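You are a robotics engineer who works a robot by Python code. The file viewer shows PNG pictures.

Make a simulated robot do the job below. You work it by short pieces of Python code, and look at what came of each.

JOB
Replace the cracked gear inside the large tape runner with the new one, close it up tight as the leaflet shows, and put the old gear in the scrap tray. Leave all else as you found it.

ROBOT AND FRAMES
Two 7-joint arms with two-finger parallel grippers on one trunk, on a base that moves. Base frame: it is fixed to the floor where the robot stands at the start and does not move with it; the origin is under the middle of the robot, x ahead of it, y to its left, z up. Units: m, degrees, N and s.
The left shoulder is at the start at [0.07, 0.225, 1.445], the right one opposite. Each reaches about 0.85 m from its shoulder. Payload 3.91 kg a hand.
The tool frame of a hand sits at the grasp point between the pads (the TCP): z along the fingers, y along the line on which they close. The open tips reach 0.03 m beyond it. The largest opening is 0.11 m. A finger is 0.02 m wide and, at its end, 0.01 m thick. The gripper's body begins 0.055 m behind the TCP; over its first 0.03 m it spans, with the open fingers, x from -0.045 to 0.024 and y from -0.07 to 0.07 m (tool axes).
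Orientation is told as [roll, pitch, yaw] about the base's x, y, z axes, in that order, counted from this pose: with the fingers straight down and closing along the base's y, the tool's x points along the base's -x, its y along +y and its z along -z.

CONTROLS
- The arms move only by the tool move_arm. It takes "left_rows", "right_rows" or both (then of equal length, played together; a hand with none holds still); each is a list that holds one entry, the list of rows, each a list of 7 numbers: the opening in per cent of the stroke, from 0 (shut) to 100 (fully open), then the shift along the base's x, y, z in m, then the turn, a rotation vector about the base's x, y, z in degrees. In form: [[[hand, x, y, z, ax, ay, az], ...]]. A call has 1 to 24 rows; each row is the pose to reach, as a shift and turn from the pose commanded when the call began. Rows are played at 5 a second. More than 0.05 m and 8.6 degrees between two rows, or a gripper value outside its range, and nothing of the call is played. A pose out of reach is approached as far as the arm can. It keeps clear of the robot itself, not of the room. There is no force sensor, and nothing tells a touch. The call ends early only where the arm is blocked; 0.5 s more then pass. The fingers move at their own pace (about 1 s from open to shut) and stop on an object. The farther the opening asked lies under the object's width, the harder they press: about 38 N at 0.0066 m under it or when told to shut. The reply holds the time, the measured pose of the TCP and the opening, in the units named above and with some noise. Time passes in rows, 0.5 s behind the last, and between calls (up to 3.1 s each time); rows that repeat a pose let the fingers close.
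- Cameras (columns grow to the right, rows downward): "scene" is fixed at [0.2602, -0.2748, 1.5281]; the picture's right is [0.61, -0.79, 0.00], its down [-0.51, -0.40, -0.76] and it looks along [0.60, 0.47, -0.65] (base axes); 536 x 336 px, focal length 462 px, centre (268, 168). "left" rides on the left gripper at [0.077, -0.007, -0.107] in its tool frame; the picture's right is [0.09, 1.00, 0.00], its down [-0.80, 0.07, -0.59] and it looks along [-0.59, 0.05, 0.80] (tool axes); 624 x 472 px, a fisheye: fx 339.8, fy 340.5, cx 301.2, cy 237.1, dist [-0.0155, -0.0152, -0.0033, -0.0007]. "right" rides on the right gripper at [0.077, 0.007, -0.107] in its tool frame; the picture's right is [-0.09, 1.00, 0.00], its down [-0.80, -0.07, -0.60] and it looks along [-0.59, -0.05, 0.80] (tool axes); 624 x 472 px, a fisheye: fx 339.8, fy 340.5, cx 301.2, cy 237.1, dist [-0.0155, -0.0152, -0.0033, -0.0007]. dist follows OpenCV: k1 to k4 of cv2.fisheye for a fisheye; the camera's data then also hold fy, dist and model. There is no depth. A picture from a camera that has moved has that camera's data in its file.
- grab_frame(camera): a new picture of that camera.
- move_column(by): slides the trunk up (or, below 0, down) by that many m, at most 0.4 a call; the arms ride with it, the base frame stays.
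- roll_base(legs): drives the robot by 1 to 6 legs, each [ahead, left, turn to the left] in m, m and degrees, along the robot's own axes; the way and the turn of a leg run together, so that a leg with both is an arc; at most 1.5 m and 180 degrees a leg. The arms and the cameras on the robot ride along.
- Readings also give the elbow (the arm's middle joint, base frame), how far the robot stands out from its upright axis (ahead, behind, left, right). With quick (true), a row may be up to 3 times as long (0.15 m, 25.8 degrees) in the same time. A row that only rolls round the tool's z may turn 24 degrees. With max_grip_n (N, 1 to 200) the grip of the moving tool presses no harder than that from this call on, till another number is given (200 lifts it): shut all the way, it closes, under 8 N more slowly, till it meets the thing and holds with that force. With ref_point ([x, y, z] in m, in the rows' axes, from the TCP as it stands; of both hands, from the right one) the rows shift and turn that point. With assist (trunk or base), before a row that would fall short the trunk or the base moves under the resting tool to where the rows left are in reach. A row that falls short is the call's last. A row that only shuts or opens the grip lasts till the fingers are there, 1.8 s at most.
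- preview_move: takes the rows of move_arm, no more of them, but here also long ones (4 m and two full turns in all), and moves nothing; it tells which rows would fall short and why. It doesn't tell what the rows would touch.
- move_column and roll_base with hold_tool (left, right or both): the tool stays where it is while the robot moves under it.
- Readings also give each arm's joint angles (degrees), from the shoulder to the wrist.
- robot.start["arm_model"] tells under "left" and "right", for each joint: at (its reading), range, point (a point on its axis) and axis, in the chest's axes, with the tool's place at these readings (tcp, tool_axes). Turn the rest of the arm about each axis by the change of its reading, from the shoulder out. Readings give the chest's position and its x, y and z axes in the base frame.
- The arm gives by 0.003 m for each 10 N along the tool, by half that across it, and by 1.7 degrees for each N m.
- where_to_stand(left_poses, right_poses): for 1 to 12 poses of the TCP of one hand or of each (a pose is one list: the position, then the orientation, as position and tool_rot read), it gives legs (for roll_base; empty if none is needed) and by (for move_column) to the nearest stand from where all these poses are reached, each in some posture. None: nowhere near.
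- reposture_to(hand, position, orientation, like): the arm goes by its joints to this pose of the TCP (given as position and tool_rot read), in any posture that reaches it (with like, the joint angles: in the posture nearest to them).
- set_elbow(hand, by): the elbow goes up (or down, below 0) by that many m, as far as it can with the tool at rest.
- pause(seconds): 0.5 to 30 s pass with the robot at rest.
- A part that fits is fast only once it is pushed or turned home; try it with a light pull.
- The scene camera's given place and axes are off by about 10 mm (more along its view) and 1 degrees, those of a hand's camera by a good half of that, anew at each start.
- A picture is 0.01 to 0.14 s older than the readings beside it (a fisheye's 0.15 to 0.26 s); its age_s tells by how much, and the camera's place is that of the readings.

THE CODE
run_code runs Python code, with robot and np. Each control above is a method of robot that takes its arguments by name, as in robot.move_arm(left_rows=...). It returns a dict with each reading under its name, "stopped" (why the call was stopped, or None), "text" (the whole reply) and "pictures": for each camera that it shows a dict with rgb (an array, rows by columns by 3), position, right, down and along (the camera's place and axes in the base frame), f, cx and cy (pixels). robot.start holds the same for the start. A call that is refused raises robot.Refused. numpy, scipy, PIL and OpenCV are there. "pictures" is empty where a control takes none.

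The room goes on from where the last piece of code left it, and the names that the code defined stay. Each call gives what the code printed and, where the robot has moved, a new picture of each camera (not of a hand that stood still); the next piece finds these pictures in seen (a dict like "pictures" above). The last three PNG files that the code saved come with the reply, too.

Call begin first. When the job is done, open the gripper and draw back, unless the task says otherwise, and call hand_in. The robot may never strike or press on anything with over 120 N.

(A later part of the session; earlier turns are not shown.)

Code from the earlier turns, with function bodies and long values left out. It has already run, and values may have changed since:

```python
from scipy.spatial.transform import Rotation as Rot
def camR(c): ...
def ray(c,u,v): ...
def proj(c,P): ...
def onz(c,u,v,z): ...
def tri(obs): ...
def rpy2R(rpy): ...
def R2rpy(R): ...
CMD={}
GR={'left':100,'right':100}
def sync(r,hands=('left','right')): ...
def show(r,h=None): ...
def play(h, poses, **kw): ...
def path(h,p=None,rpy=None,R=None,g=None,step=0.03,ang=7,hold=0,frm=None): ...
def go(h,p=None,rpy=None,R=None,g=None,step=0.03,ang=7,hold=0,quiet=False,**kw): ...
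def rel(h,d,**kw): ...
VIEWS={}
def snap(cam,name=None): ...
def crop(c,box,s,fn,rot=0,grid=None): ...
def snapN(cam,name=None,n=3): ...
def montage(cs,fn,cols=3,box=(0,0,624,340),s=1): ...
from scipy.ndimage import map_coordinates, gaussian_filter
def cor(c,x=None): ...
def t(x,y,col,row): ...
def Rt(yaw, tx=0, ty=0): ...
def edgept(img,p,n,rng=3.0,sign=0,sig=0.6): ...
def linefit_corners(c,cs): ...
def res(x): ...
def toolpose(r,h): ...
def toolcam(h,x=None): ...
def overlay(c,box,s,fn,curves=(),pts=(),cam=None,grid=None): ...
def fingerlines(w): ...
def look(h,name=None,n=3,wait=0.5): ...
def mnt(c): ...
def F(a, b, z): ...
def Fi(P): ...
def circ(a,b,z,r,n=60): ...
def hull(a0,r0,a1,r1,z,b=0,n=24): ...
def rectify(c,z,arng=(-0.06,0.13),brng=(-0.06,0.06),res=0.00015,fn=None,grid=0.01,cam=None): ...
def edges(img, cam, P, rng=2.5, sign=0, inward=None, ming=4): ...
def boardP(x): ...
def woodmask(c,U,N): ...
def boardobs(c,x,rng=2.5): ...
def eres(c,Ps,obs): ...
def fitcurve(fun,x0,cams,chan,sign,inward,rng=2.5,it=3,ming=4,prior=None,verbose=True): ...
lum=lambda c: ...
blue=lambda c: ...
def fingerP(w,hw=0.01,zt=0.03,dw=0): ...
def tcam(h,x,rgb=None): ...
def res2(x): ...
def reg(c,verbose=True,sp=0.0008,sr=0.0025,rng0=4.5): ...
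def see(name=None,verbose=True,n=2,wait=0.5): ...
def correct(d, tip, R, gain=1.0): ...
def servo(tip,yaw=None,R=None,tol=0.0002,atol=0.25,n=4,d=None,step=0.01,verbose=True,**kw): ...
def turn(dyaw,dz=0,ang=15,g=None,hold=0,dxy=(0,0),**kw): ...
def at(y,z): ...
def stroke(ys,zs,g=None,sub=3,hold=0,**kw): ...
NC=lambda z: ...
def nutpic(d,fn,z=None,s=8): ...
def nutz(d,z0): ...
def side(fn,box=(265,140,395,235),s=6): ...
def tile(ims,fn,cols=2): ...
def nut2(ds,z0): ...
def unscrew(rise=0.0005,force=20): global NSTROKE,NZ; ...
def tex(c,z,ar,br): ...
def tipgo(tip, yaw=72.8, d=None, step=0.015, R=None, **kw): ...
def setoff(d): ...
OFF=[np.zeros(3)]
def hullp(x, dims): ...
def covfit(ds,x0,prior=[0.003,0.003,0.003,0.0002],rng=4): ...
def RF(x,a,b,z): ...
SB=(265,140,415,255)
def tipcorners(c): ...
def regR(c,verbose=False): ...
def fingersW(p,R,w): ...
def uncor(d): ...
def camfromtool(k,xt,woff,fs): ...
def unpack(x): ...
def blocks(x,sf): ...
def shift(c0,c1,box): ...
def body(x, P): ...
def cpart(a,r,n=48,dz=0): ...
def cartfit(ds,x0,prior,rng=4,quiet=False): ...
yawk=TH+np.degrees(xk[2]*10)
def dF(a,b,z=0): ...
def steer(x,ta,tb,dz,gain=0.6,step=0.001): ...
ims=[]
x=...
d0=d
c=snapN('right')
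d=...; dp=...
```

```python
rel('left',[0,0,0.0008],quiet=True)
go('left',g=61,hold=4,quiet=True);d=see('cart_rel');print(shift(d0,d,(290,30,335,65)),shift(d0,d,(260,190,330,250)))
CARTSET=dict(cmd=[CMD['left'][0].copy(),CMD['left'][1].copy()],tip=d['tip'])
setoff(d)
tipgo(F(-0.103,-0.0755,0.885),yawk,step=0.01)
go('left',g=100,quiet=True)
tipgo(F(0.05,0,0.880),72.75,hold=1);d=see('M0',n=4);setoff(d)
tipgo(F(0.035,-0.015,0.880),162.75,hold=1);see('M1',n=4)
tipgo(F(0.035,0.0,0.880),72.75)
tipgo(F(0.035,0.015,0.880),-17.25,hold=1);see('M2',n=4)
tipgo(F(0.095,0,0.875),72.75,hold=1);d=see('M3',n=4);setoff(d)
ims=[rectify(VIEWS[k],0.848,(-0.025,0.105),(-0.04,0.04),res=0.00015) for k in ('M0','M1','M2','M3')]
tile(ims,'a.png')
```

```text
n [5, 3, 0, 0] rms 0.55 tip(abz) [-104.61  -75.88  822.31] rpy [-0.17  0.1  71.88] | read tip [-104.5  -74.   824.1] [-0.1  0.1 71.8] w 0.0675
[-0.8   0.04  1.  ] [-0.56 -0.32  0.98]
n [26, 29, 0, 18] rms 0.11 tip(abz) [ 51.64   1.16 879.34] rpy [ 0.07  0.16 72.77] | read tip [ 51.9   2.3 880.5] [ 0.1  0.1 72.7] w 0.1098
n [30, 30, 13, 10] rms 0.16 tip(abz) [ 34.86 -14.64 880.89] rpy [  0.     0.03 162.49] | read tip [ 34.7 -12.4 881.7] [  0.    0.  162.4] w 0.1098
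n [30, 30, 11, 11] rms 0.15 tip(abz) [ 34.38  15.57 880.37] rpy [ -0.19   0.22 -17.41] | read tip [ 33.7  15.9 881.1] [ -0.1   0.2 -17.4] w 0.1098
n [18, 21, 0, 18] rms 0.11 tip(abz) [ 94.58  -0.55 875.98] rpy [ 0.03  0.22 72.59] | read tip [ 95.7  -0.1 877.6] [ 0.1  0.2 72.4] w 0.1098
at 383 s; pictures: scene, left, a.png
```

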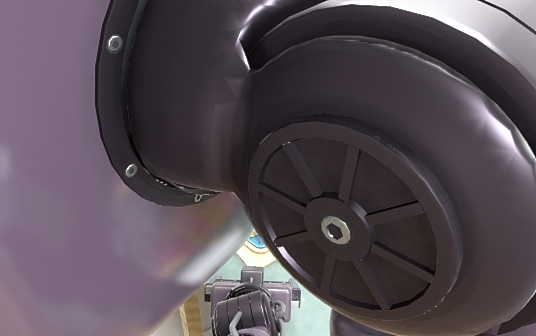

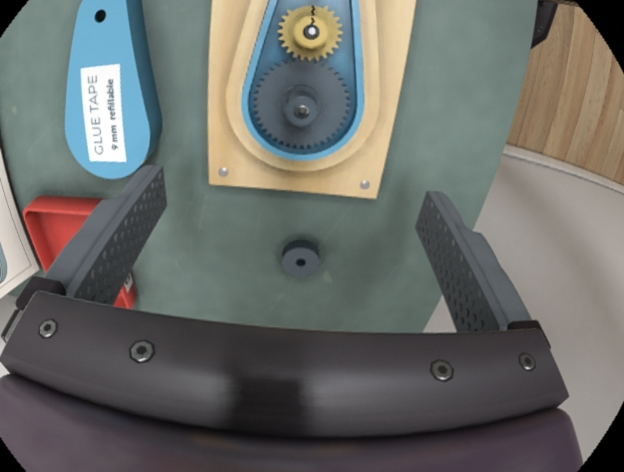

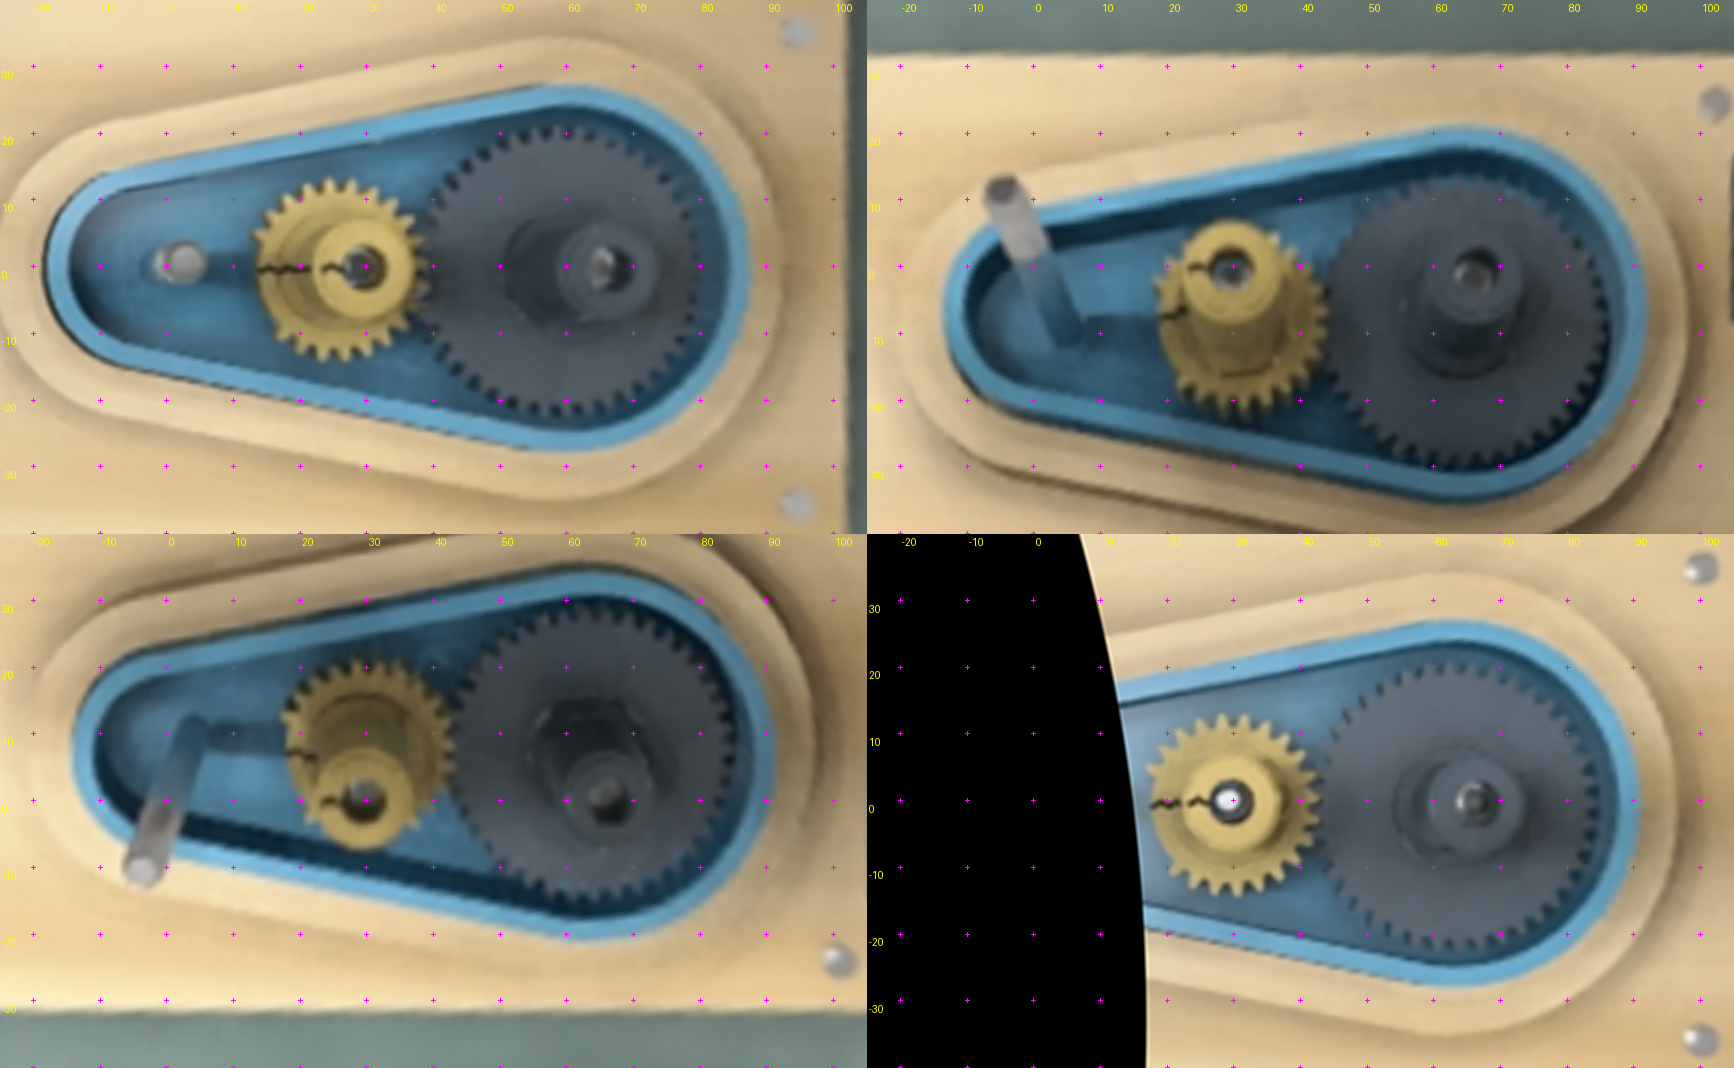

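```python
MV=[VIEWS[k] for k in ('M0','M1','M2','M3')]
red=lambda c:c['rgb'][...,0].astype(float)
hub=fitcurve(lambda x:[circ(*x)],[0.0294,0.0,0.8485,0.0073],MV,red,+1,lambda x:F(*x[:3]),rng=2)
bore=fitcurve(lambda x:[circ(*x,n=30)],[0.0294,0.0,0.8485,0.0033],MV,red,-1,lambda x:F(*x[:3]),rng=2)
bmr=lambda c:c['rgb'][...,2].astype(float)-0.5*c['rgb'][...,0]
RIMI=fitcurve(lambda x:[hull(x[0],x[1],x[2],x[3],x[4],x[5])],[-0.0018,0.0127,0.0662,0.026,0.835,0],MV,blue,-1,lambda x:F(0.03,0,x[4]),rng=3)
RIMO=fitcurve(lambda x:[hull(x[0],x[1],x[2],x[3],x[4],x[5])],[-0.0018,0.016,0.0662,0.0295,0.835,0],MV,bmr,+1,lambda x:F(0.03,0,x[4]),rng=3)
def polar(c,a,b,z,rs,chan,n=720):
    ph=np.arange(n)*2*np.pi/n
    uv=proj(c,F(a+np.outer(rs,np.cos(ph)),b+np.outer(rs,np.sin(ph)),z))
    return map_coordinates(chan(c),[uv[...,1],uv[...,0]],order=1,mode='nearest').mean(0)
def phase(c,a,b,z,rs,chan,Ns,mask=None):
    p=polar(c,a,b,z,np.array(rs),chan);ph=np.arange(720)*2*np.pi/720
    p=p-gaussian_filter(p,20,mode='wrap')
    if mask is not None: p=p*mask(np.degrees(ph))
    sp=[(np.abs(np.sum(p*np.exp(-1j*N*ph)))/360,N) for N in Ns];amp,N=max(sp)
    return N,round(amp,1),round(float(np.degrees(-np.angle(np.sum(p*np.exp(-1j*N*ph)))/N)),2)
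for z in (0.830,0.832,0.833,0.834,0.836):
    print(z,[phase(c,hub[0],hub[1],z,[0.0135,0.014,0.0145],red,range(18,32)) for c in MV],[phase(c,hub[0]+0.037,0,z,[0.022,0.0225,0.023],red,range(34,52)) for c in MV])
tile([rectify(VIEWS[k],0.833,(0.005,0.095),(-0.03,0.03),res=0.0001) for k in ('M3','M0','M1','M2')],'a.png')
```

```text
fit [ 29.538   -0.1526 847.0312   7.4759] n 230 med 0.33238389492399645
fit [ 29.5837  -0.18   847.9017   3.3831] n 121 med 0.12821171903608836
fit [ -1.5732  13.1217  66.393   26.5842 834.9391   0.1627] n 331 med 0.2409675172727721
fit [ -1.5504  16.5606  66.5489  29.9783 834.7887   0.1541] n 330 med 0.24790019813000308
0.83 [(25, np.float64(21.4), 5.21), (23, np.float64(9.6), -6.33), (22, np.float64(9.2), -1.33), (24, np.float64(34.4), 5.2)] [(40, np.float64(6.0), -2.21), (39, np.float64(4.8), -3.95), (37, np.float64(4.1), 3.79), (41, np.float64(7.4), 1.6)]
0.832 [(24, np.float64(27.1), 4.91), (24, np.float64(14.5), 5.3), (24, np.float64(11.1), 5.29), (24, np.float64(35.9), 5.13)] [(39, np.float64(5.8), -1.83), (40, np.float64(5.6), 2.0), (39, np.float64(5.3), -0.65), (41, np.float64(6.7), 1.34)]
0.833 [(24, np.float64(32.2), 5.01), (24, np.float64(16.0), 4.99), (24, np.float64(14.7), 5.3), (24, np.float64(36.1), 5.1)] [(40, np.float64(8.5), 1.72), (40, np.float64(4.8), 1.41), (40, np.float64(6.8), 1.7), (40, np.float64(8.1), 1.54)]
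0.834 [(24, np.float64(31.7), 5.08), (24, np.float64(12.1), 4.61), (24, np.float64(12.3), 5.36), (24, np.float64(36.0), 5.07)] [(40, np.float64(6.8), 1.84), (39, np.float64(3.4), -0.32), (40, np.float64(9.1), 1.97), (40, np.float64(9.1), 1.56)]
0.836 [(23, np.float64(22.5), 4.77), (25, np.float64(6.2), 0.88), (26, np.float64(6.2), -2.54), (24, np.float64(34.7), 5.02)] [(39, np.float64(5.7), 1.75), (41, np.float64(2.2), -3.27), (41, np.float64(5.4), -3.4), (39, np.float64(8.0), 0.88)]
at 383 s; pictures: a.png
```

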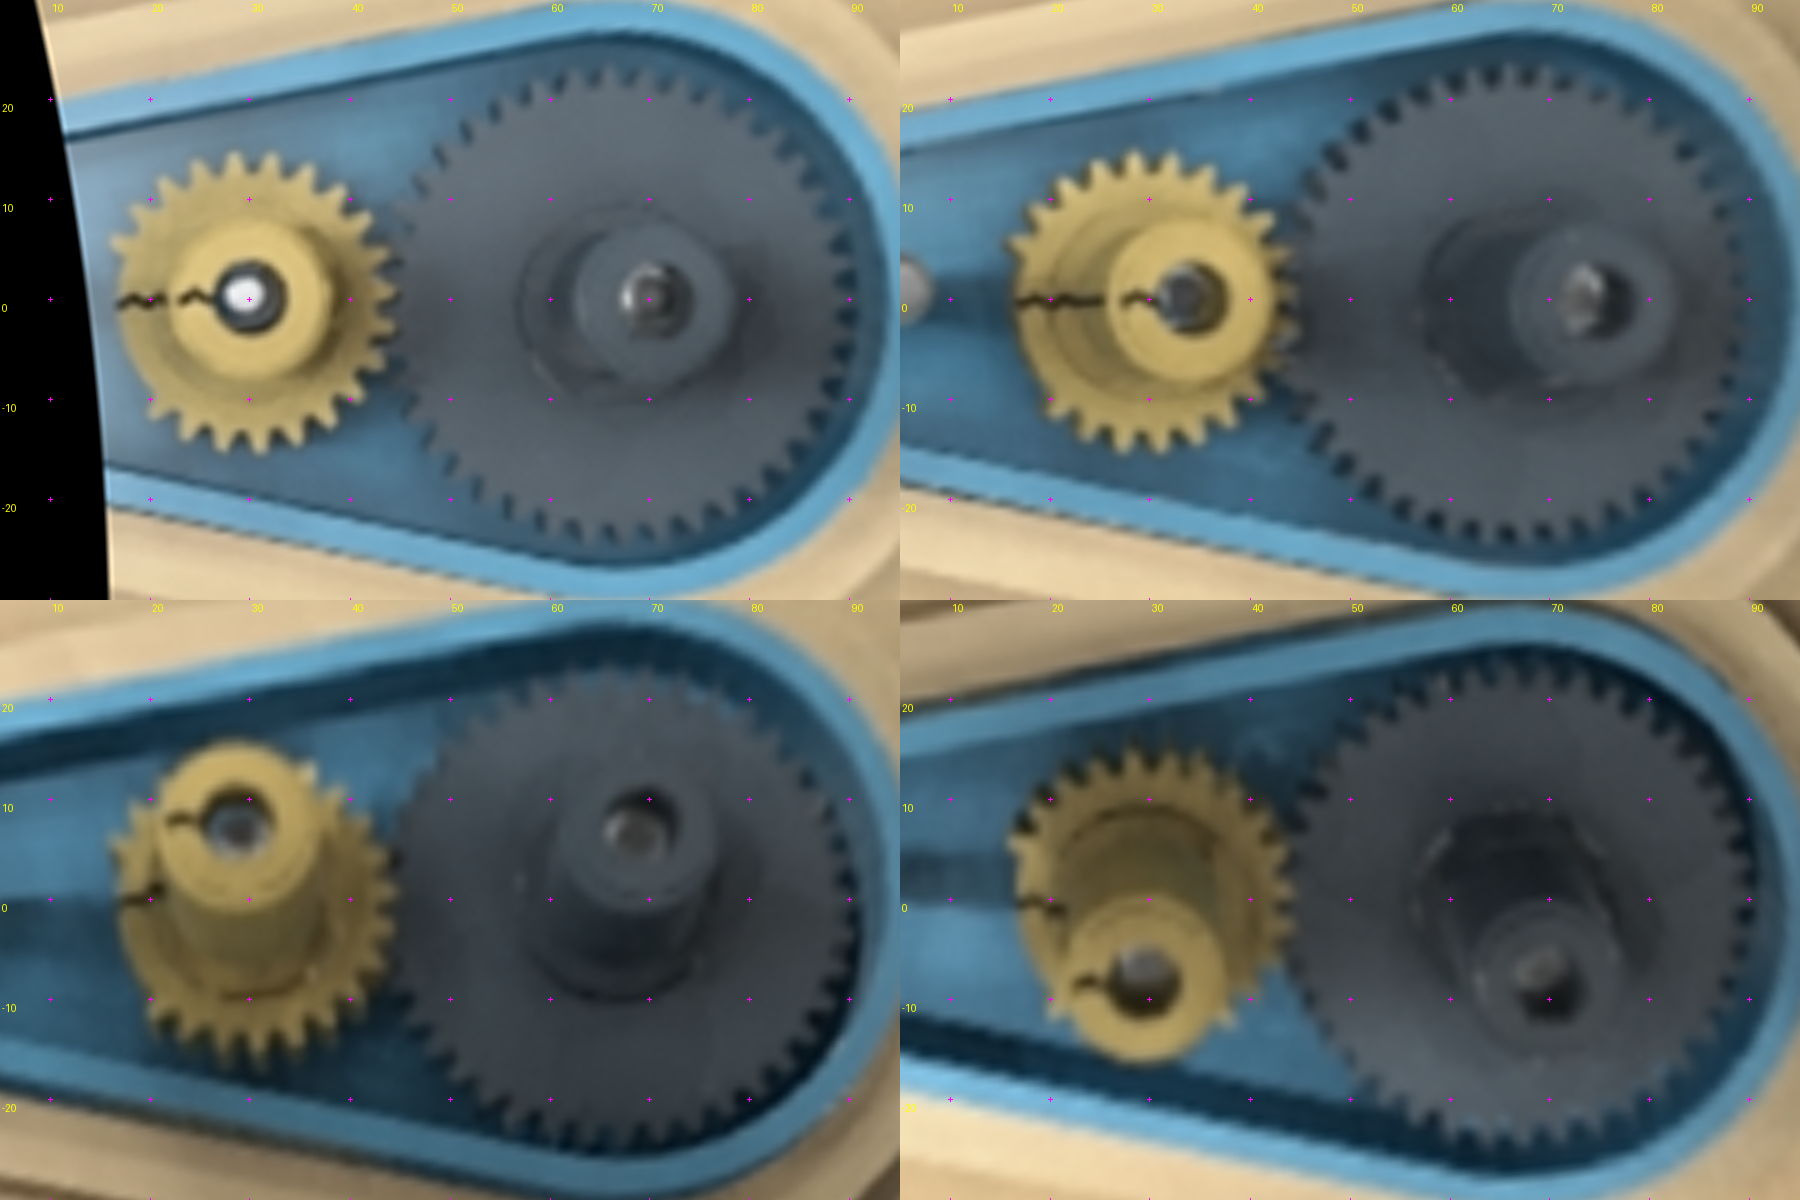

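```python
def settle(tip,yaw=72.75,tol=0.00035,n=4,gain=0.6,d=None,verbose=False):
    d=d or see(verbose=verbose)
    for i in range(n):
        e=np.array(tip)-d['tip']
        if np.abs(e).max()<tol: break
        rel('left',e*(gain if np.abs(e).max()<0.0015 else 0.9),quiet=True,step=0.003);d=see(verbose=verbose)
    print('settled tip',np.round(Fi(d['tip'])*1000,2),'aim',np.round(Fi(tip)*1000,2),np.round(R2rpy(d['vR']),2));setoff(d)
    return d
go('left',g=25,hold=3,quiet=True)
tipgo(F(0.0296,0,0.875),72.75);tipgo(F(0.0296,-0.0002,0.853),72.75,step=0.005,hold=1);d=see();setoff(d)
tipgo(F(0.0296,-0.0002,0.8388),72.75,step=0.003,hold=1)
d=settle(F(0.0296,-0.0002,0.8388));VIEWS['og_open']=d
tile([side(None,SB,5),crop(d,(220,100,380,260),4,None)],'a.png')
```

```text
n [21, 19, 8, 11] rms 0.12 tip(abz) [ 29.77   0.19 853.25] rpy [ 0.13  0.34 72.6 ] | read tip [ 31.5   0.9 853.9] [ 0.2  0.3 72.4] w 0.028
settled tip [ 29.6   -0.2  838.49] aim [ 29.6  -0.2 838.8] [ 0.07  0.32 72.56]
at 395 s; pictures: scene, left, a.png
```

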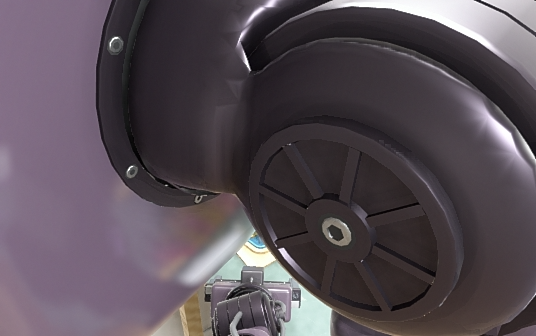

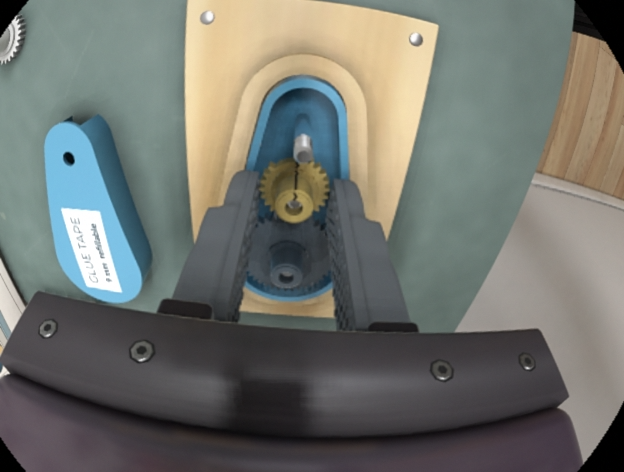

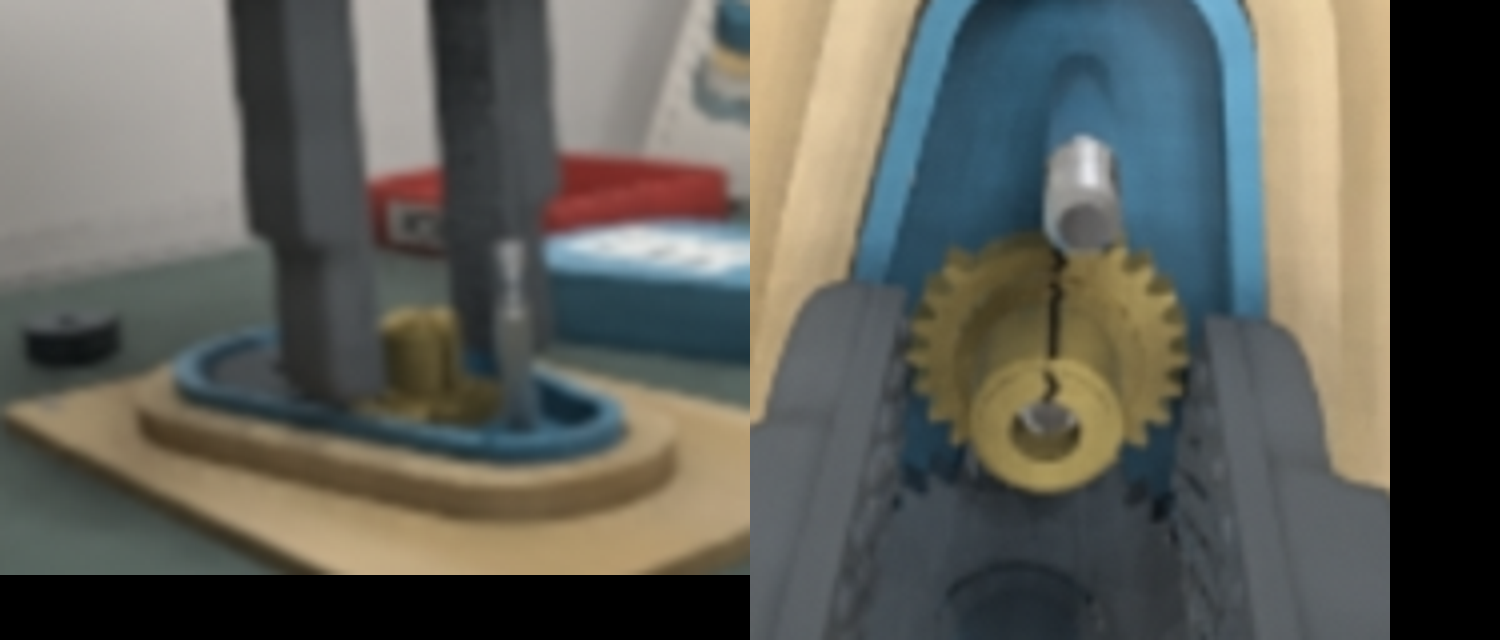

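```python
go('left',g=0,hold=5,max_grip_n=10,quiet=True);d=see('og_grip')
def borefit(d,x0,prior=[0.002,0.002,0.0002]):
    x=fitcurve(lambda x:[circ(x[0],x[1],x[2],0.00338,n=30)],x0,[d],red,-1,lambda x:F(*x[:3]),rng=3,prior=prior,verbose=False)
    print('bore',np.round(x*1000,2));return x
xb=borefit(d,[0.0296,-0.0002,0.8479])
offg=xb-Fi(d['tip']);print(offg*1000)
ims=[]
for i in range(4):
    x=Fi(d['tip'])+offg
    steer(x,0.0293,0.0001,0.002,gain=0.5);d=see('og_l%d'%i)
    ims.append(side(None,SB,5))
tile(ims,'a.png')
```

```text
n [28, 24, 7, 6] rms 0.10 tip(abz) [ 29.48   0.02 838.69] rpy [-0.19  0.16 72.56] | read tip [ 29.8   1.7 840. ] [-0.1  0.3 72.6] w 0.0141
bore [ 29.8    0.07 847.9 ]
[0.3197 0.0472 9.2176]
n [29, 24, 7, 6] rms 0.15 tip(abz) [ 28.97   0.34 840.38] rpy [-0.27  0.15 72.56] | read tip [ 28.9   0.6 841.3] [-0.1  0.2 72.6] w 0.0141
n [28, 24, 7, 6] rms 0.10 tip(abz) [ 29.2   -0.04 842.59] rpy [-0.17  0.18 72.57] | read tip [ 29.3   1.7 843.2] [-0.1  0.2 72.6] w 0.0141
n [28, 24, 7, 6] rms 0.17 tip(abz) [ 29.35  -0.31 844.32] rpy [-0.28  0.19 72.56] | read tip [ 28.7   0.6 845.9] [-0.1  0.2 72.6] w 0.0141
n [28, 24, 9, 6] rms 0.10 tip(abz) [ 28.44   0.09 847.08] rpy [-0.27  0.16 72.56] | read tip [ 27.5   0.5 847.9] [-0.1  0.2 72.6] w 0.0141
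at 404 s; pictures: scene, left, a.png
```

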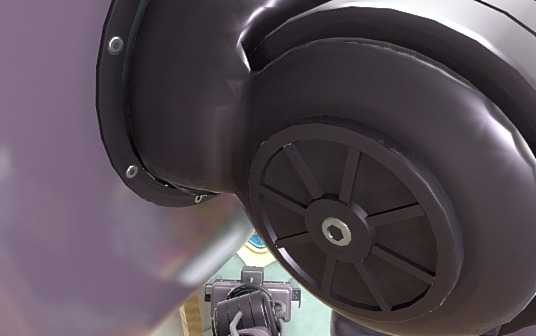

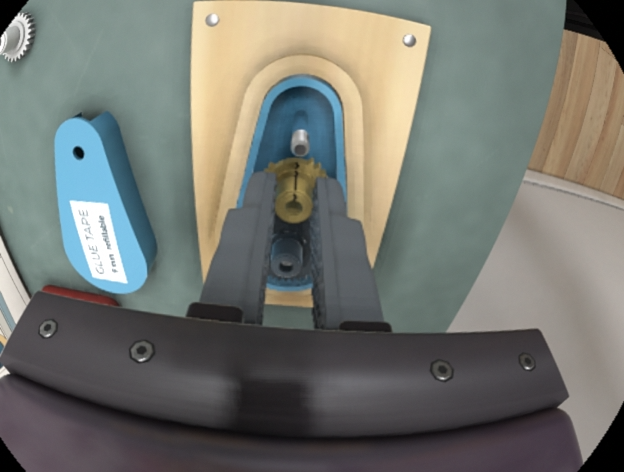

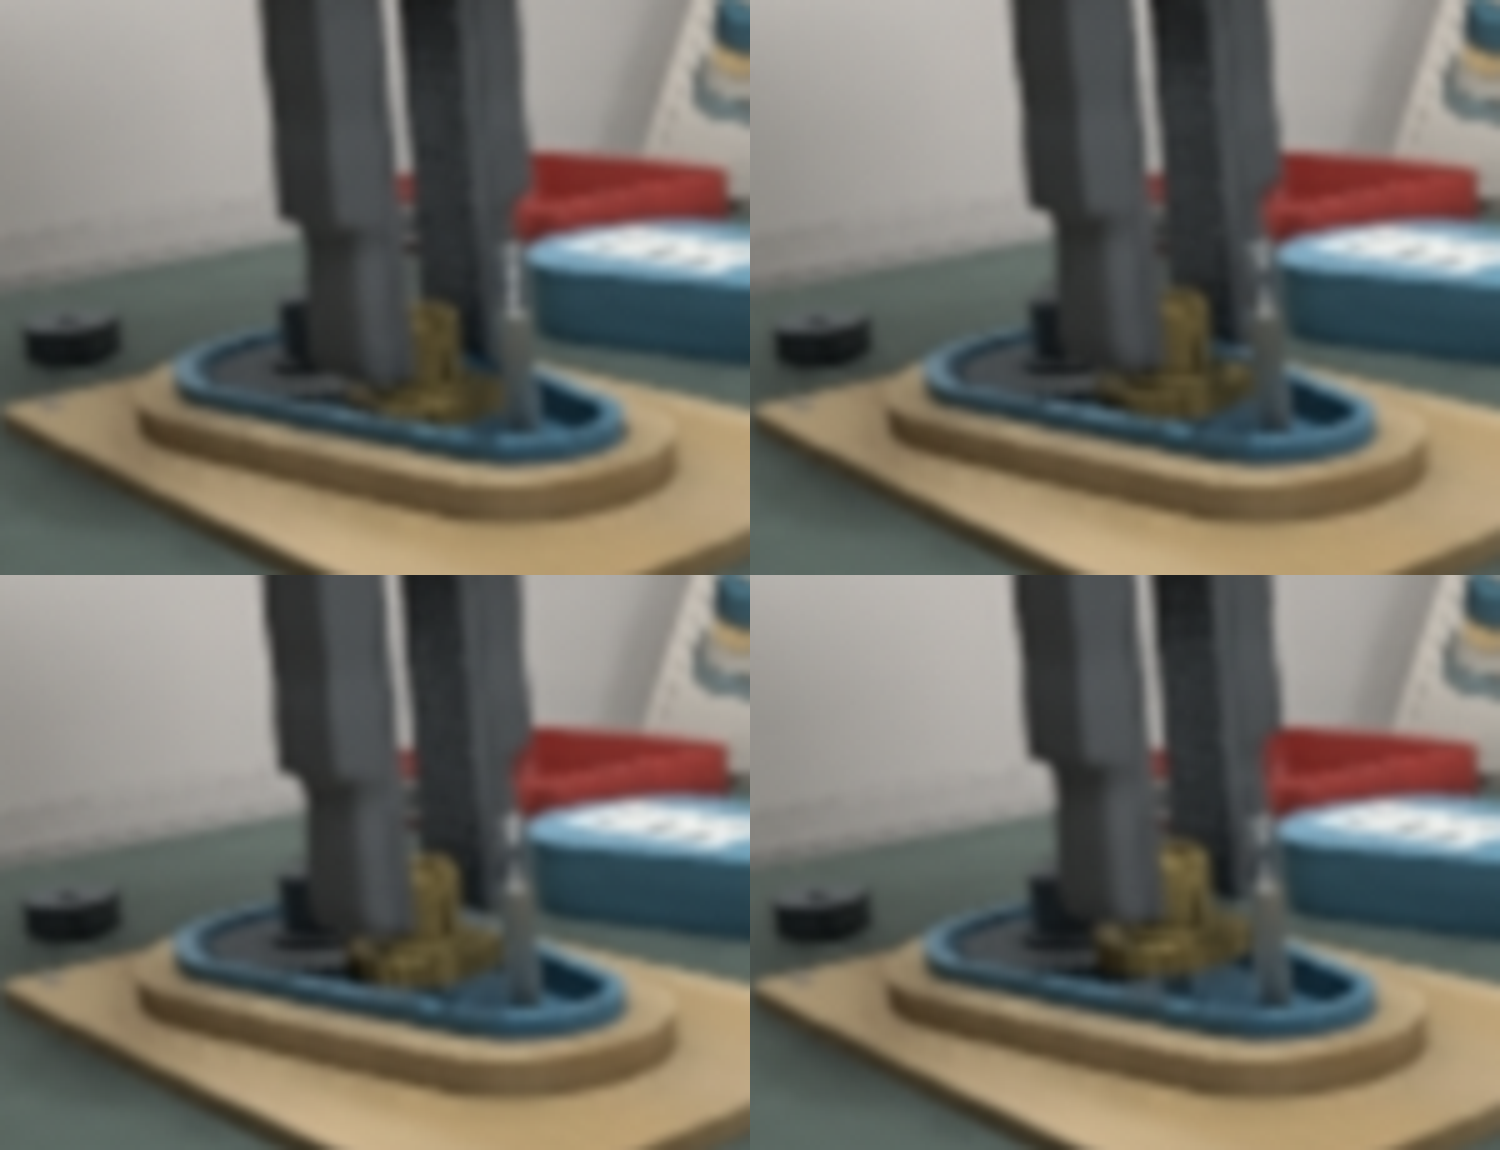

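```python
ims=[]
for i in range(6):
    x=Fi(d['tip'])+offg
    steer(x,0.0293,0.0001,0.0025,gain=0.5);d=see('og_m%d'%i)
    if i>=2: ims.append(side(None,SB,5))
tile(ims,'a.png')
```

```text
n [28, 24, 8, 6] rms 0.10 tip(abz) [ 29.14   0.02 848.41] rpy [-0.23  0.14 72.57] | read tip [ 28.3   0.8 848.8] [-0.1  0.2 72.6] w 0.0141
n [28, 24, 9, 6] rms 0.11 tip(abz) [ 28.77   0.3  851.86] rpy [-0.23  0.14 72.57] | read tip [ 29.4   2.7 853.2] [-0.1  0.2 72.6] w 0.0141
n [28, 25, 8, 6] rms 0.12 tip(abz) [ 29.32  -0.64 853.93] rpy [-0.17  0.14 72.57] | read tip [ 29.5   0.1 855.7] [-0.1  0.2 72.6] w 0.0141
n [28, 24, 9, 6] rms 0.09 tip(abz) [ 29.03   0.22 856.43] rpy [-0.19  0.14 72.57] | read tip [ 30.5   1.3 857.1] [-0.1  0.2 72.6] w 0.0141
n [28, 24, 10, 6] rms 0.10 tip(abz) [ 28.32   0.37 859.32] rpy [-0.24  0.17 72.56] | read tip [ 29.    1.3 860.9] [-0.1  0.2 72.6] w 0.0141
n [29, 24, 8, 6] rms 0.12 tip(abz) [ 29.43   0.67 862.15] rpy [-0.2   0.16 72.58] | read tip [ 29.6   2.5 862.4] [-0.1  0.2 72.6] w 0.0141
at 412 s; pictures: scene, left, a.png
```

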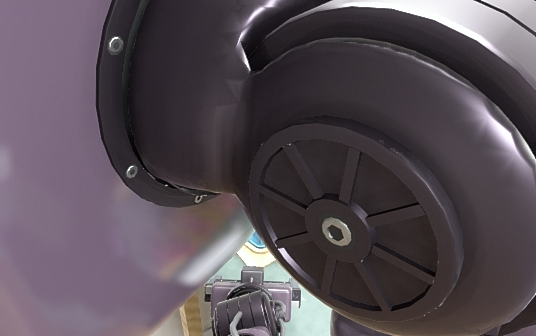

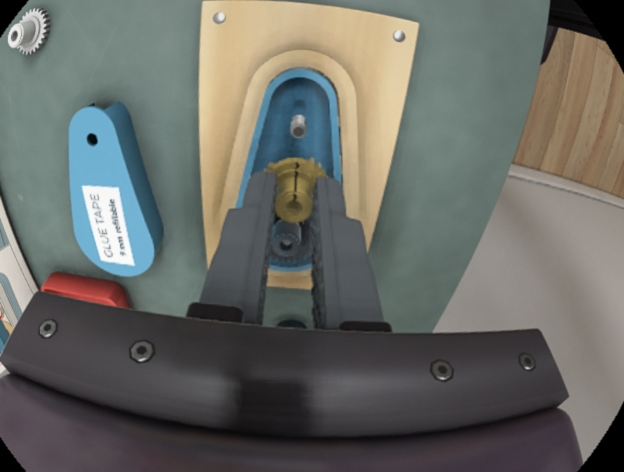

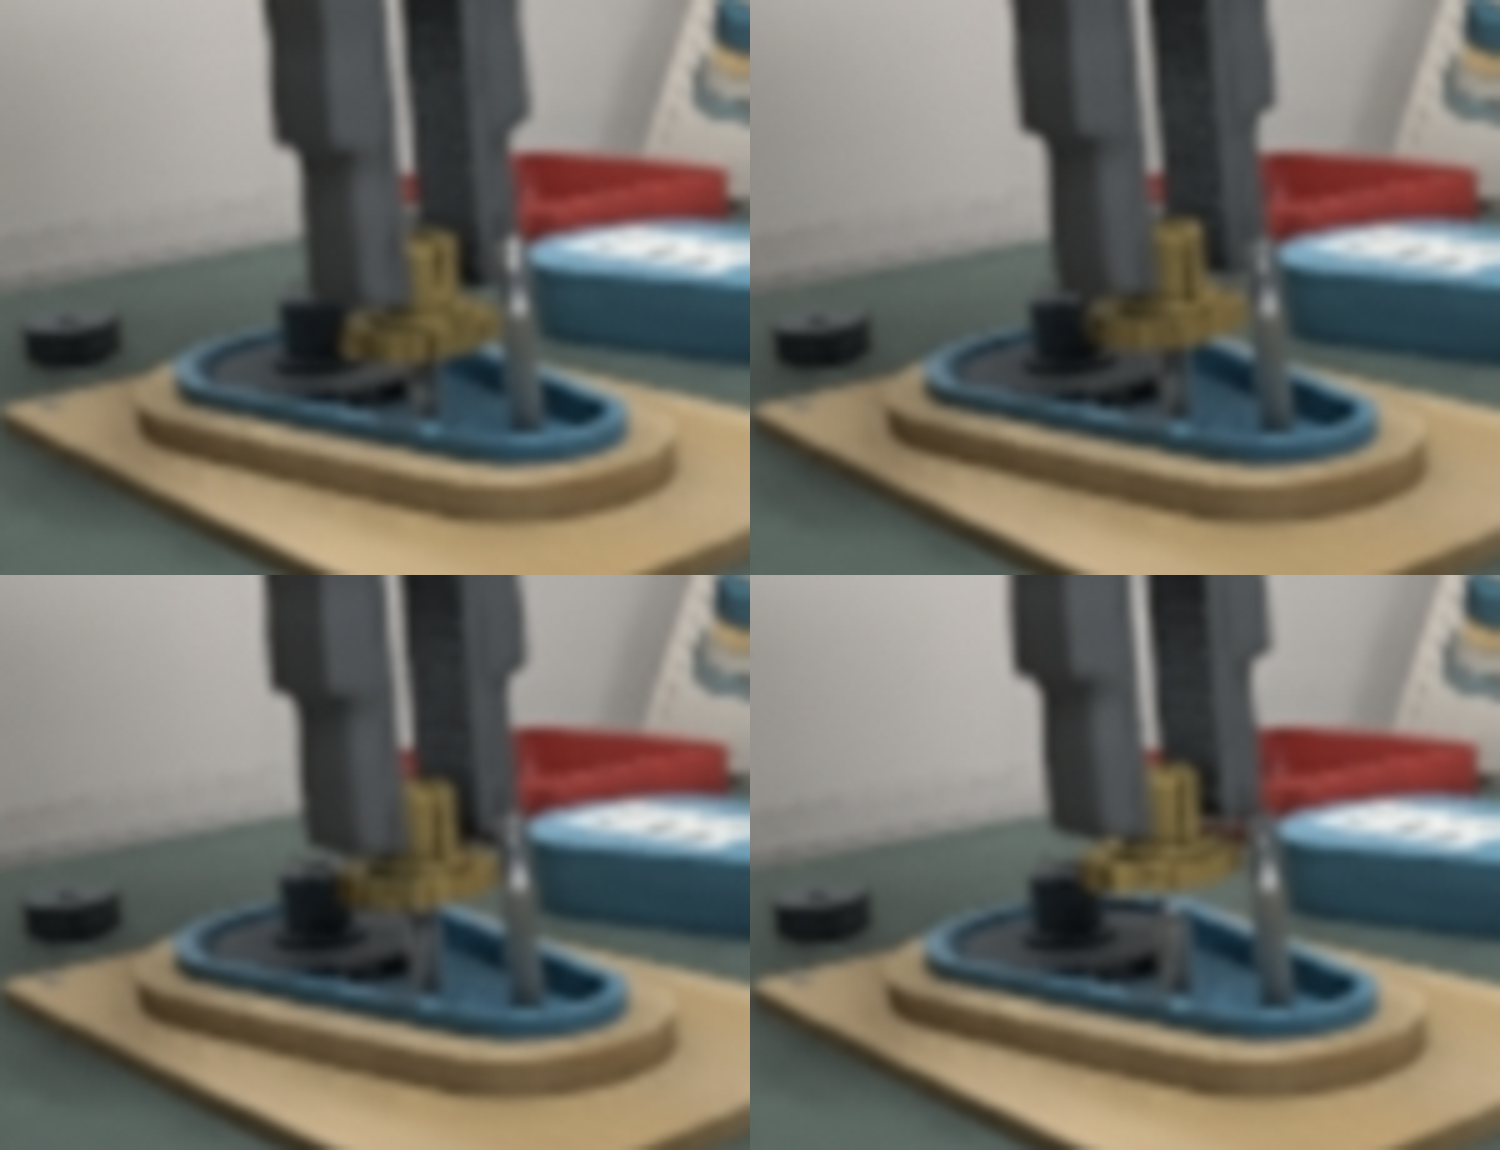

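```python
rel('left',[0,0,0.028],step=0.006,quiet=True);d=see();setoff(d)
def prev(h,tips,yaw=72.75,R=None):
    p0,R0_=CMD[h];R=rpy2R([0,0,yaw]) if R is None else R
    rows=[[GR[h]]+list(np.array(t_)-0.03*R[:,2]+OFF[0]-p0)+list(Rot.from_matrix(R@R0_.T).as_rotvec(degrees=True)) for t_ in tips]
    print(robot.preview_move(**{h+'_rows':[rows]})['text'])
prev('left',[F(0.188,-0.155,0.89),F(0.188,-0.155,0.83)])
prev('left',[F(-0.051,-0.16,0.89),F(-0.051,-0.16,0.825)])
```

```text
n [29, 24, 12, 6] rms 0.11 tip(abz) [ 29.23  -0.06 889.81] rpy [-0.2   0.2  72.56] | read tip [ 29.3   0.3 890.6] [-0.1  0.2 72.6] w 0.0141
left hand would fall short: row 2 (row 2: the arm is stretched; short by 0.027 m and 0.0 degrees; the last pose is in reach with the trunk moved by -0.15 m; with assist the robot looks for a place from which the rows are in reach)
left hand would fall short: row 2 (row 2: the arm would meet the robot's body; short by 0.016 m and 0.0 degrees; the last pose is in reach with the trunk moved by -0.1 m; with assist the robot looks for a place from which the rows are in reach)
at 414 s; pictures: scene, left
```

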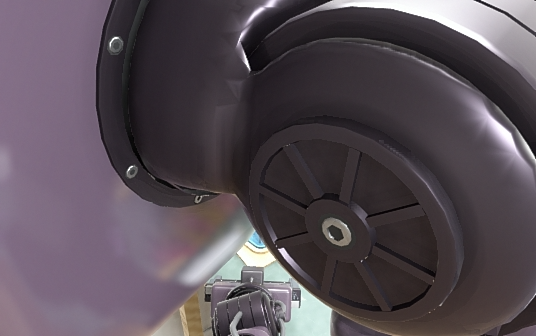

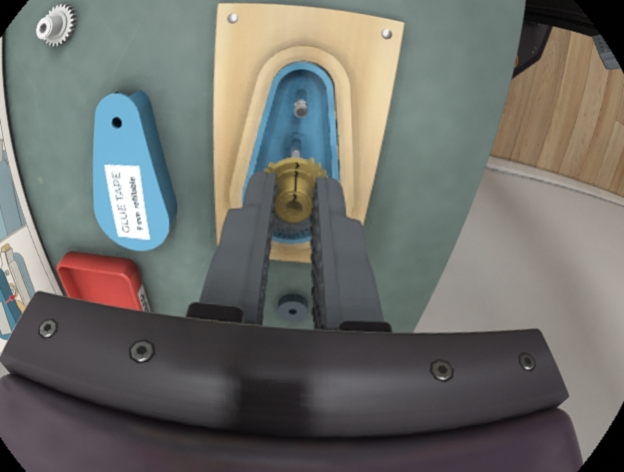

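```python
tipgo(F(0.15,-0.12,0.89),72.75,step=0.02)
r=robot.move_column(by=-0.08,hold_tool='both');print(r['text'])
d=see();sync(d['r']);setoff(d)
prev('left',[F(0.188,-0.158,0.89),F(0.188,-0.158,0.83)])
prev('left',[F(-0.051,-0.16,0.89),F(-0.051,-0.16,0.825)])
```

```text
time: 418.5
left_position: [0.8742, 0.1831, 0.9214]
left_tool_rot: [-0.1, 0.3, 72.6]
left_grip_width: 0.0141
left_joint angles: [25.5, -0.5, 3.1, 68.9, -20.9, -94.4, 90.7]
left_elbow: [0.5166, 0.1951, 1.1055]
right_position: [0.584, -0.0138, 0.9118]
right_tool_rot: [-0.1, -48.2, 34.9]
right_grip_width: 0.1099
right_joint angles: [-4.5, 36.4, -76.4, 116.6, 36.5, -36.6, 11.6]
right_elbow: [0.3559, -0.4167, 1.1122]
trunk travel left (down, up): [-0.86, 0.08]
robot x, y, heading: [0.2935, -0.0289, 0.3]
stands out: [0.638, 0.265, 0.283, 0.457]
chest position: [0.3027, -0.0295, 1.3659]
chest axes: [[1.0, 0.0014, -0.0028], [-0.0014, 1.0, 0.0], [0.0028, 0.0, 1.0]]
n [11, 20, 0, 18] rms 0.08 tip(abz) [ 150.35 -119.84  889.75] rpy [-0.3   0.15 72.57] | read tip [ 149.7 -118.2  891. ] [-0.1  0.2 72.6] w 0.0141
every row is in reach
every row is in reach
at 419 s; pictures: scene, left
```

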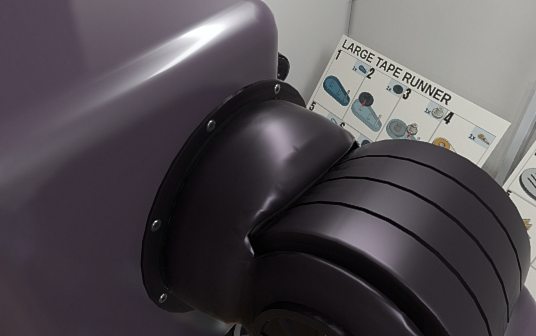

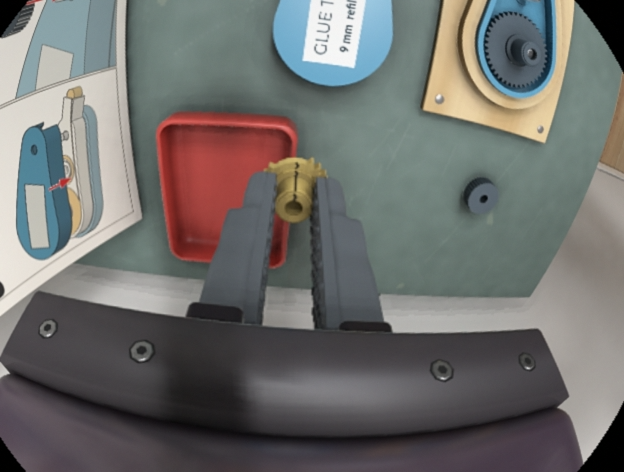

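```python
dT=d;L5=cor(VIEWS['leaf5'])
tile([rectify(c,z,(0.11,0.27),(-0.22,-0.10),res=0.0002) for z in (0.838,0.821) for c in (dT,L5)],'a.png')
```

```text
at 419 s; pictures: a.png
```

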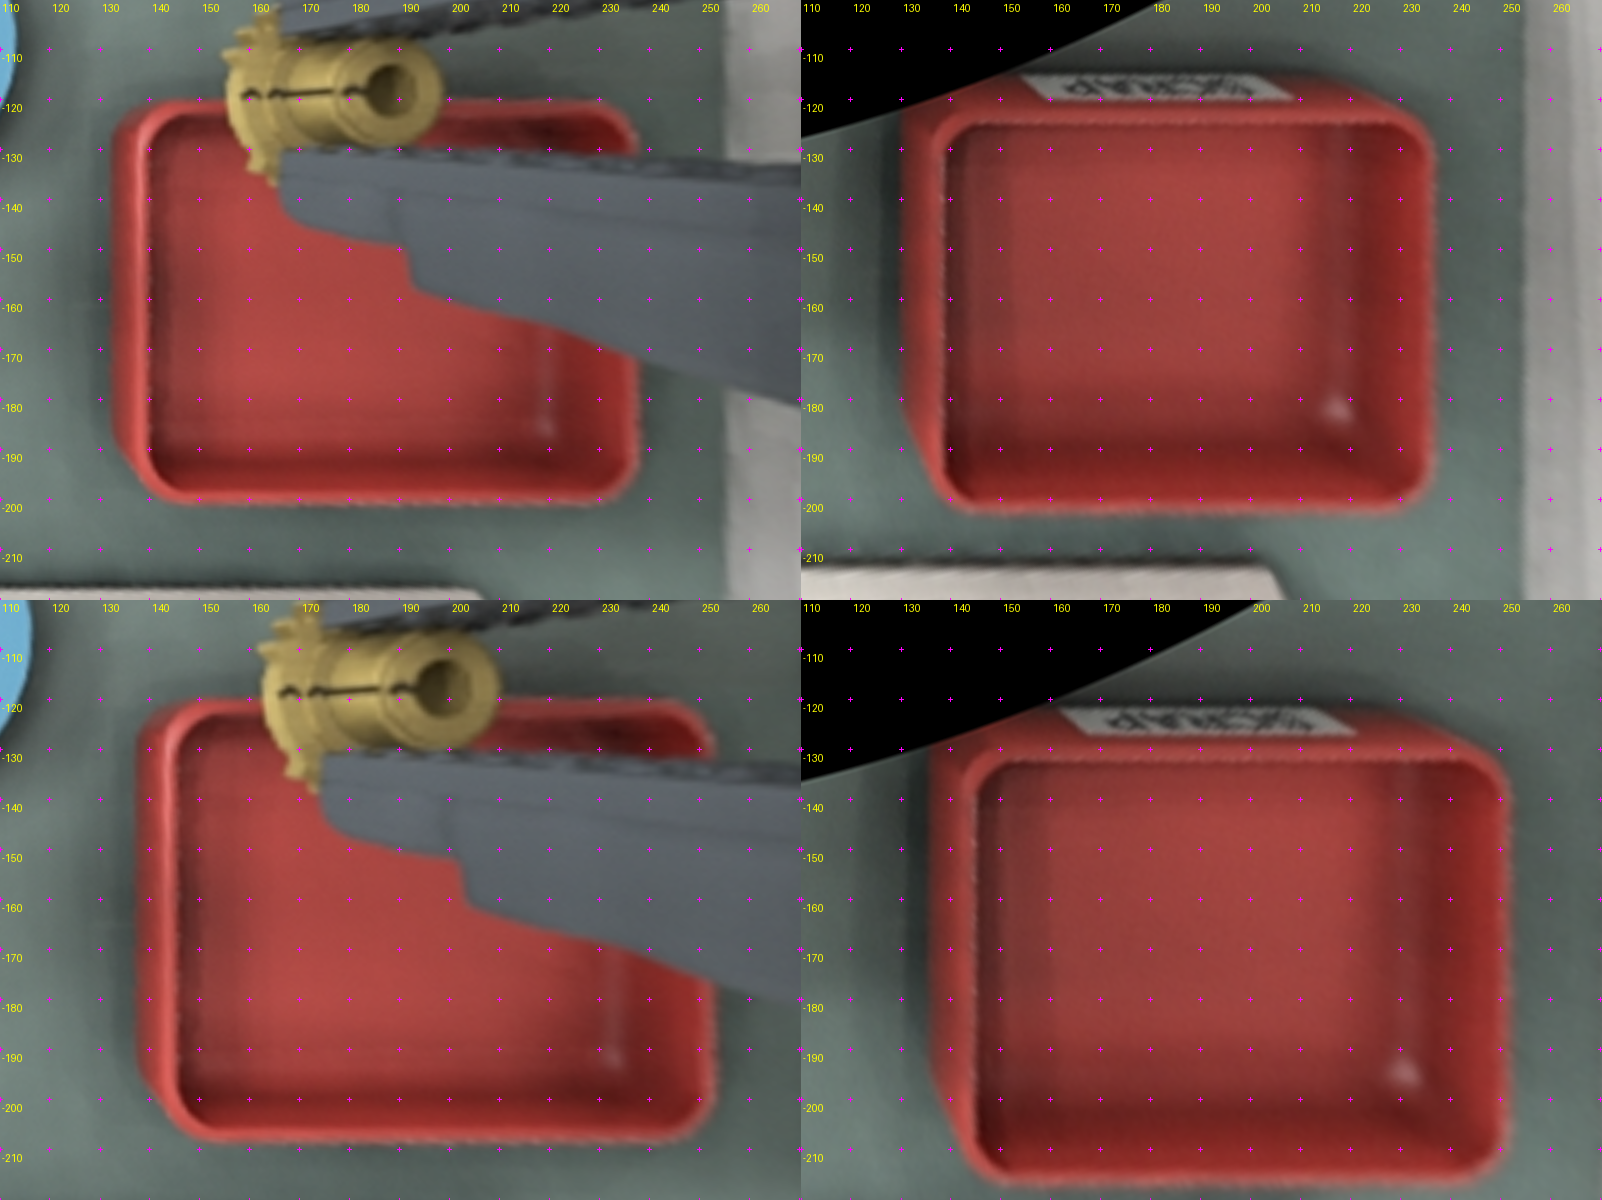

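```python
tipgo(F(0.184,-0.159,0.885),72.75,step=0.012)
tipgo(F(0.184,-0.159,0.838),72.75,step=0.008,hold=1);d=see();setoff(d);d0=d;dp=d
for dz in (0.003,0.0015,0.001,0.001,0.001,0.001,0.001):
    rel('left',[0,0,-dz],step=0.001,quiet=True);d=see()
    s1=shift(dp,d,(430,160,560,260));s2=shift(dp,d,(60,120,150,240));print(dz,s1,s2,shift(d0,d,(280,190,308,222)));dp=d
    if s1 is None or s2 is None or abs(s1[0]-s2[0])/(dz*1000)<0.6: break
```

```text
n [4, 0, 0, 15] rms 0.06 tip(abz) [ 183.89 -158.77  837.77] rpy [-0.23  0.08 72.53] | read tip [ 183.6 -158.4  839.7] [-0.1  0.2 72.6] w 0.0141
n [1, 0, 0, 14] rms 0.08 tip(abz) [ 182.78 -159.08  835.62] rpy [-0.27  0.13 72.52] | read tip [ 183.3 -156.7  837.2] [-0.1  0.2 72.6] w 0.0141
0.003 [3.86 3.51 0.86] [-3.56  6.73  0.97] [ 0.03 -0.    1.  ]
n [5, 0, 0, 14] rms 0.07 tip(abz) [ 182.85 -159.09  834.07] rpy [-0.22  0.14 72.49] | read tip [ 183.  -158.3  836.7] [-0.1  0.2 72.6] w 0.0141
0.0015 [2.27 0.86 0.87] [-1.18  1.69  0.98] [-0.01 -0.02  1.  ]
n [0, 0, 0, 14] rms 0.08 tip(abz) [ 184.16 -158.12  833.07] rpy [-0.22  0.16 72.53] | read tip [ 183.2 -158.7  833.9] [-0.1  0.2 72.6] w 0.0141
0.001 [3.48 0.59 0.64] [-0.57 -0.68  0.99] [0.05 0.01 1.  ]
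n [2, 0, 0, 14] rms 0.07 tip(abz) [ 183.25 -160.14  833.58] rpy [-0.26  0.03 72.51] | read tip [ 183.7 -159.4  832.2] [-0.1  0.2 72.6] w 0.0141
0.001 [2.95 1.74 0.71] [0.69 1.57 0.99] [ 0.04 -0.01  1.  ]
n [0, 0, 0, 14] rms 0.06 tip(abz) [ 183.22 -159.83  833.82] rpy [-0.22  0.05 72.5 ] | read tip [ 183.7 -159.6  832.2] [-0.1  0.2 72.6] w 0.0141
0.001 [2.05 0.41 0.74] [0.27 0.08 0.99] [ 0.1  -0.02  0.99]
n [3, 0, 0, 13] rms 0.06 tip(abz) [ 183.34 -160.42  833.53] rpy [-0.33  0.05 72.48] | read tip [ 183.8 -159.8  832.2] [-0.2  0.2 72.5] w 0.0141
0.001 [1.23 1.11 0.86] [ 0.34 -0.34  0.97] [0.09 0.02 1.  ]
n [0, 0, 0, 14] rms 0.03 tip(abz) [ 183.33 -160.09  833.8 ] rpy [-0.29 -0.01 72.53] | read tip [ 183.8 -159.9  832.2] [-0.2  0.2 72.6] w 0.0141
0.001 [0.14 0.32 0.99] [ 0.21 -0.24  0.98] [0.05 0.06 1.  ]
at 431 s; pictures: scene, left
```

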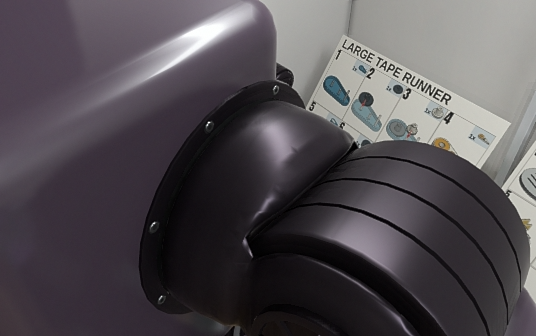

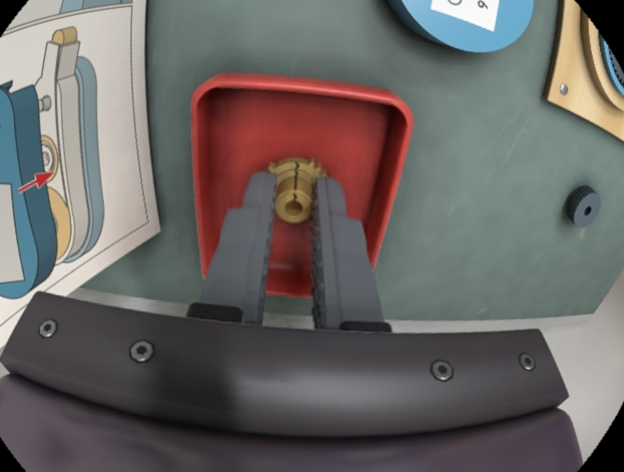

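```python
rel('left',[0,0,0.0027],step=0.001,quiet=True)
go('left',g=25,hold=4,quiet=True);d=see();print(shift(d0,d,(280,190,308,222)))
rel('left',[0,0,0.05],step=0.008,quiet=True);d=see('tray_done');setoff(d)
I0=crop(d,(150,60,450,320),3,None)
go('left',g=60,quiet=True)
tipgo(F(0.012,-0.16,0.872),72.75,step=0.02,hold=1);d=see('N0',n=4);setoff(d)
tipgo(F(-0.051,-0.16,0.858),72.75,step=0.01,hold=1);d=see('N1',n=4);setoff(d)
tile([I0]+[rectify(VIEWS[k],z,(-0.08,-0.02),(-0.19,-0.13),res=0.0001) for k,z in (('N0',0.8378),('N1',0.8378),('N0',0.823))],'a.png')
```

```text
n [1, 0, 0, 13] rms 0.08 tip(abz) [ 183.48 -158.31  829.8 ] rpy [-0.15  0.08 73.03] | read tip [ 182.9 -158.3  831.5] [-0.1  0.1 72.9] w 0.0273
[-2.59  2.43  0.84]
n [8, 10, 0, 18] rms 0.07 tip(abz) [ 183.51 -160.06  881.22] rpy [-0.2   0.14 73.  ] | read tip [ 183.3 -159.9  881.4] [-0.1  0.1 72.9] w 0.0273
n [21, 29, 18, 10] rms 0.09 tip(abz) [  12.03 -158.1   871.23] rpy [-0.05  0.02 72.97] | read tip [  11.2 -157.5  872.8] [-0.1  0.1 72.9] w 0.0662
n [10, 20, 18, 0] rms 0.12 tip(abz) [ -50.99 -160.97  858.51] rpy [-0.12  0.08 72.89] | read tip [ -51.7 -159.5  858.2] [-0.1  0.1 72.9] w 0.0662
at 443 s; pictures: scene, left, a.png
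```

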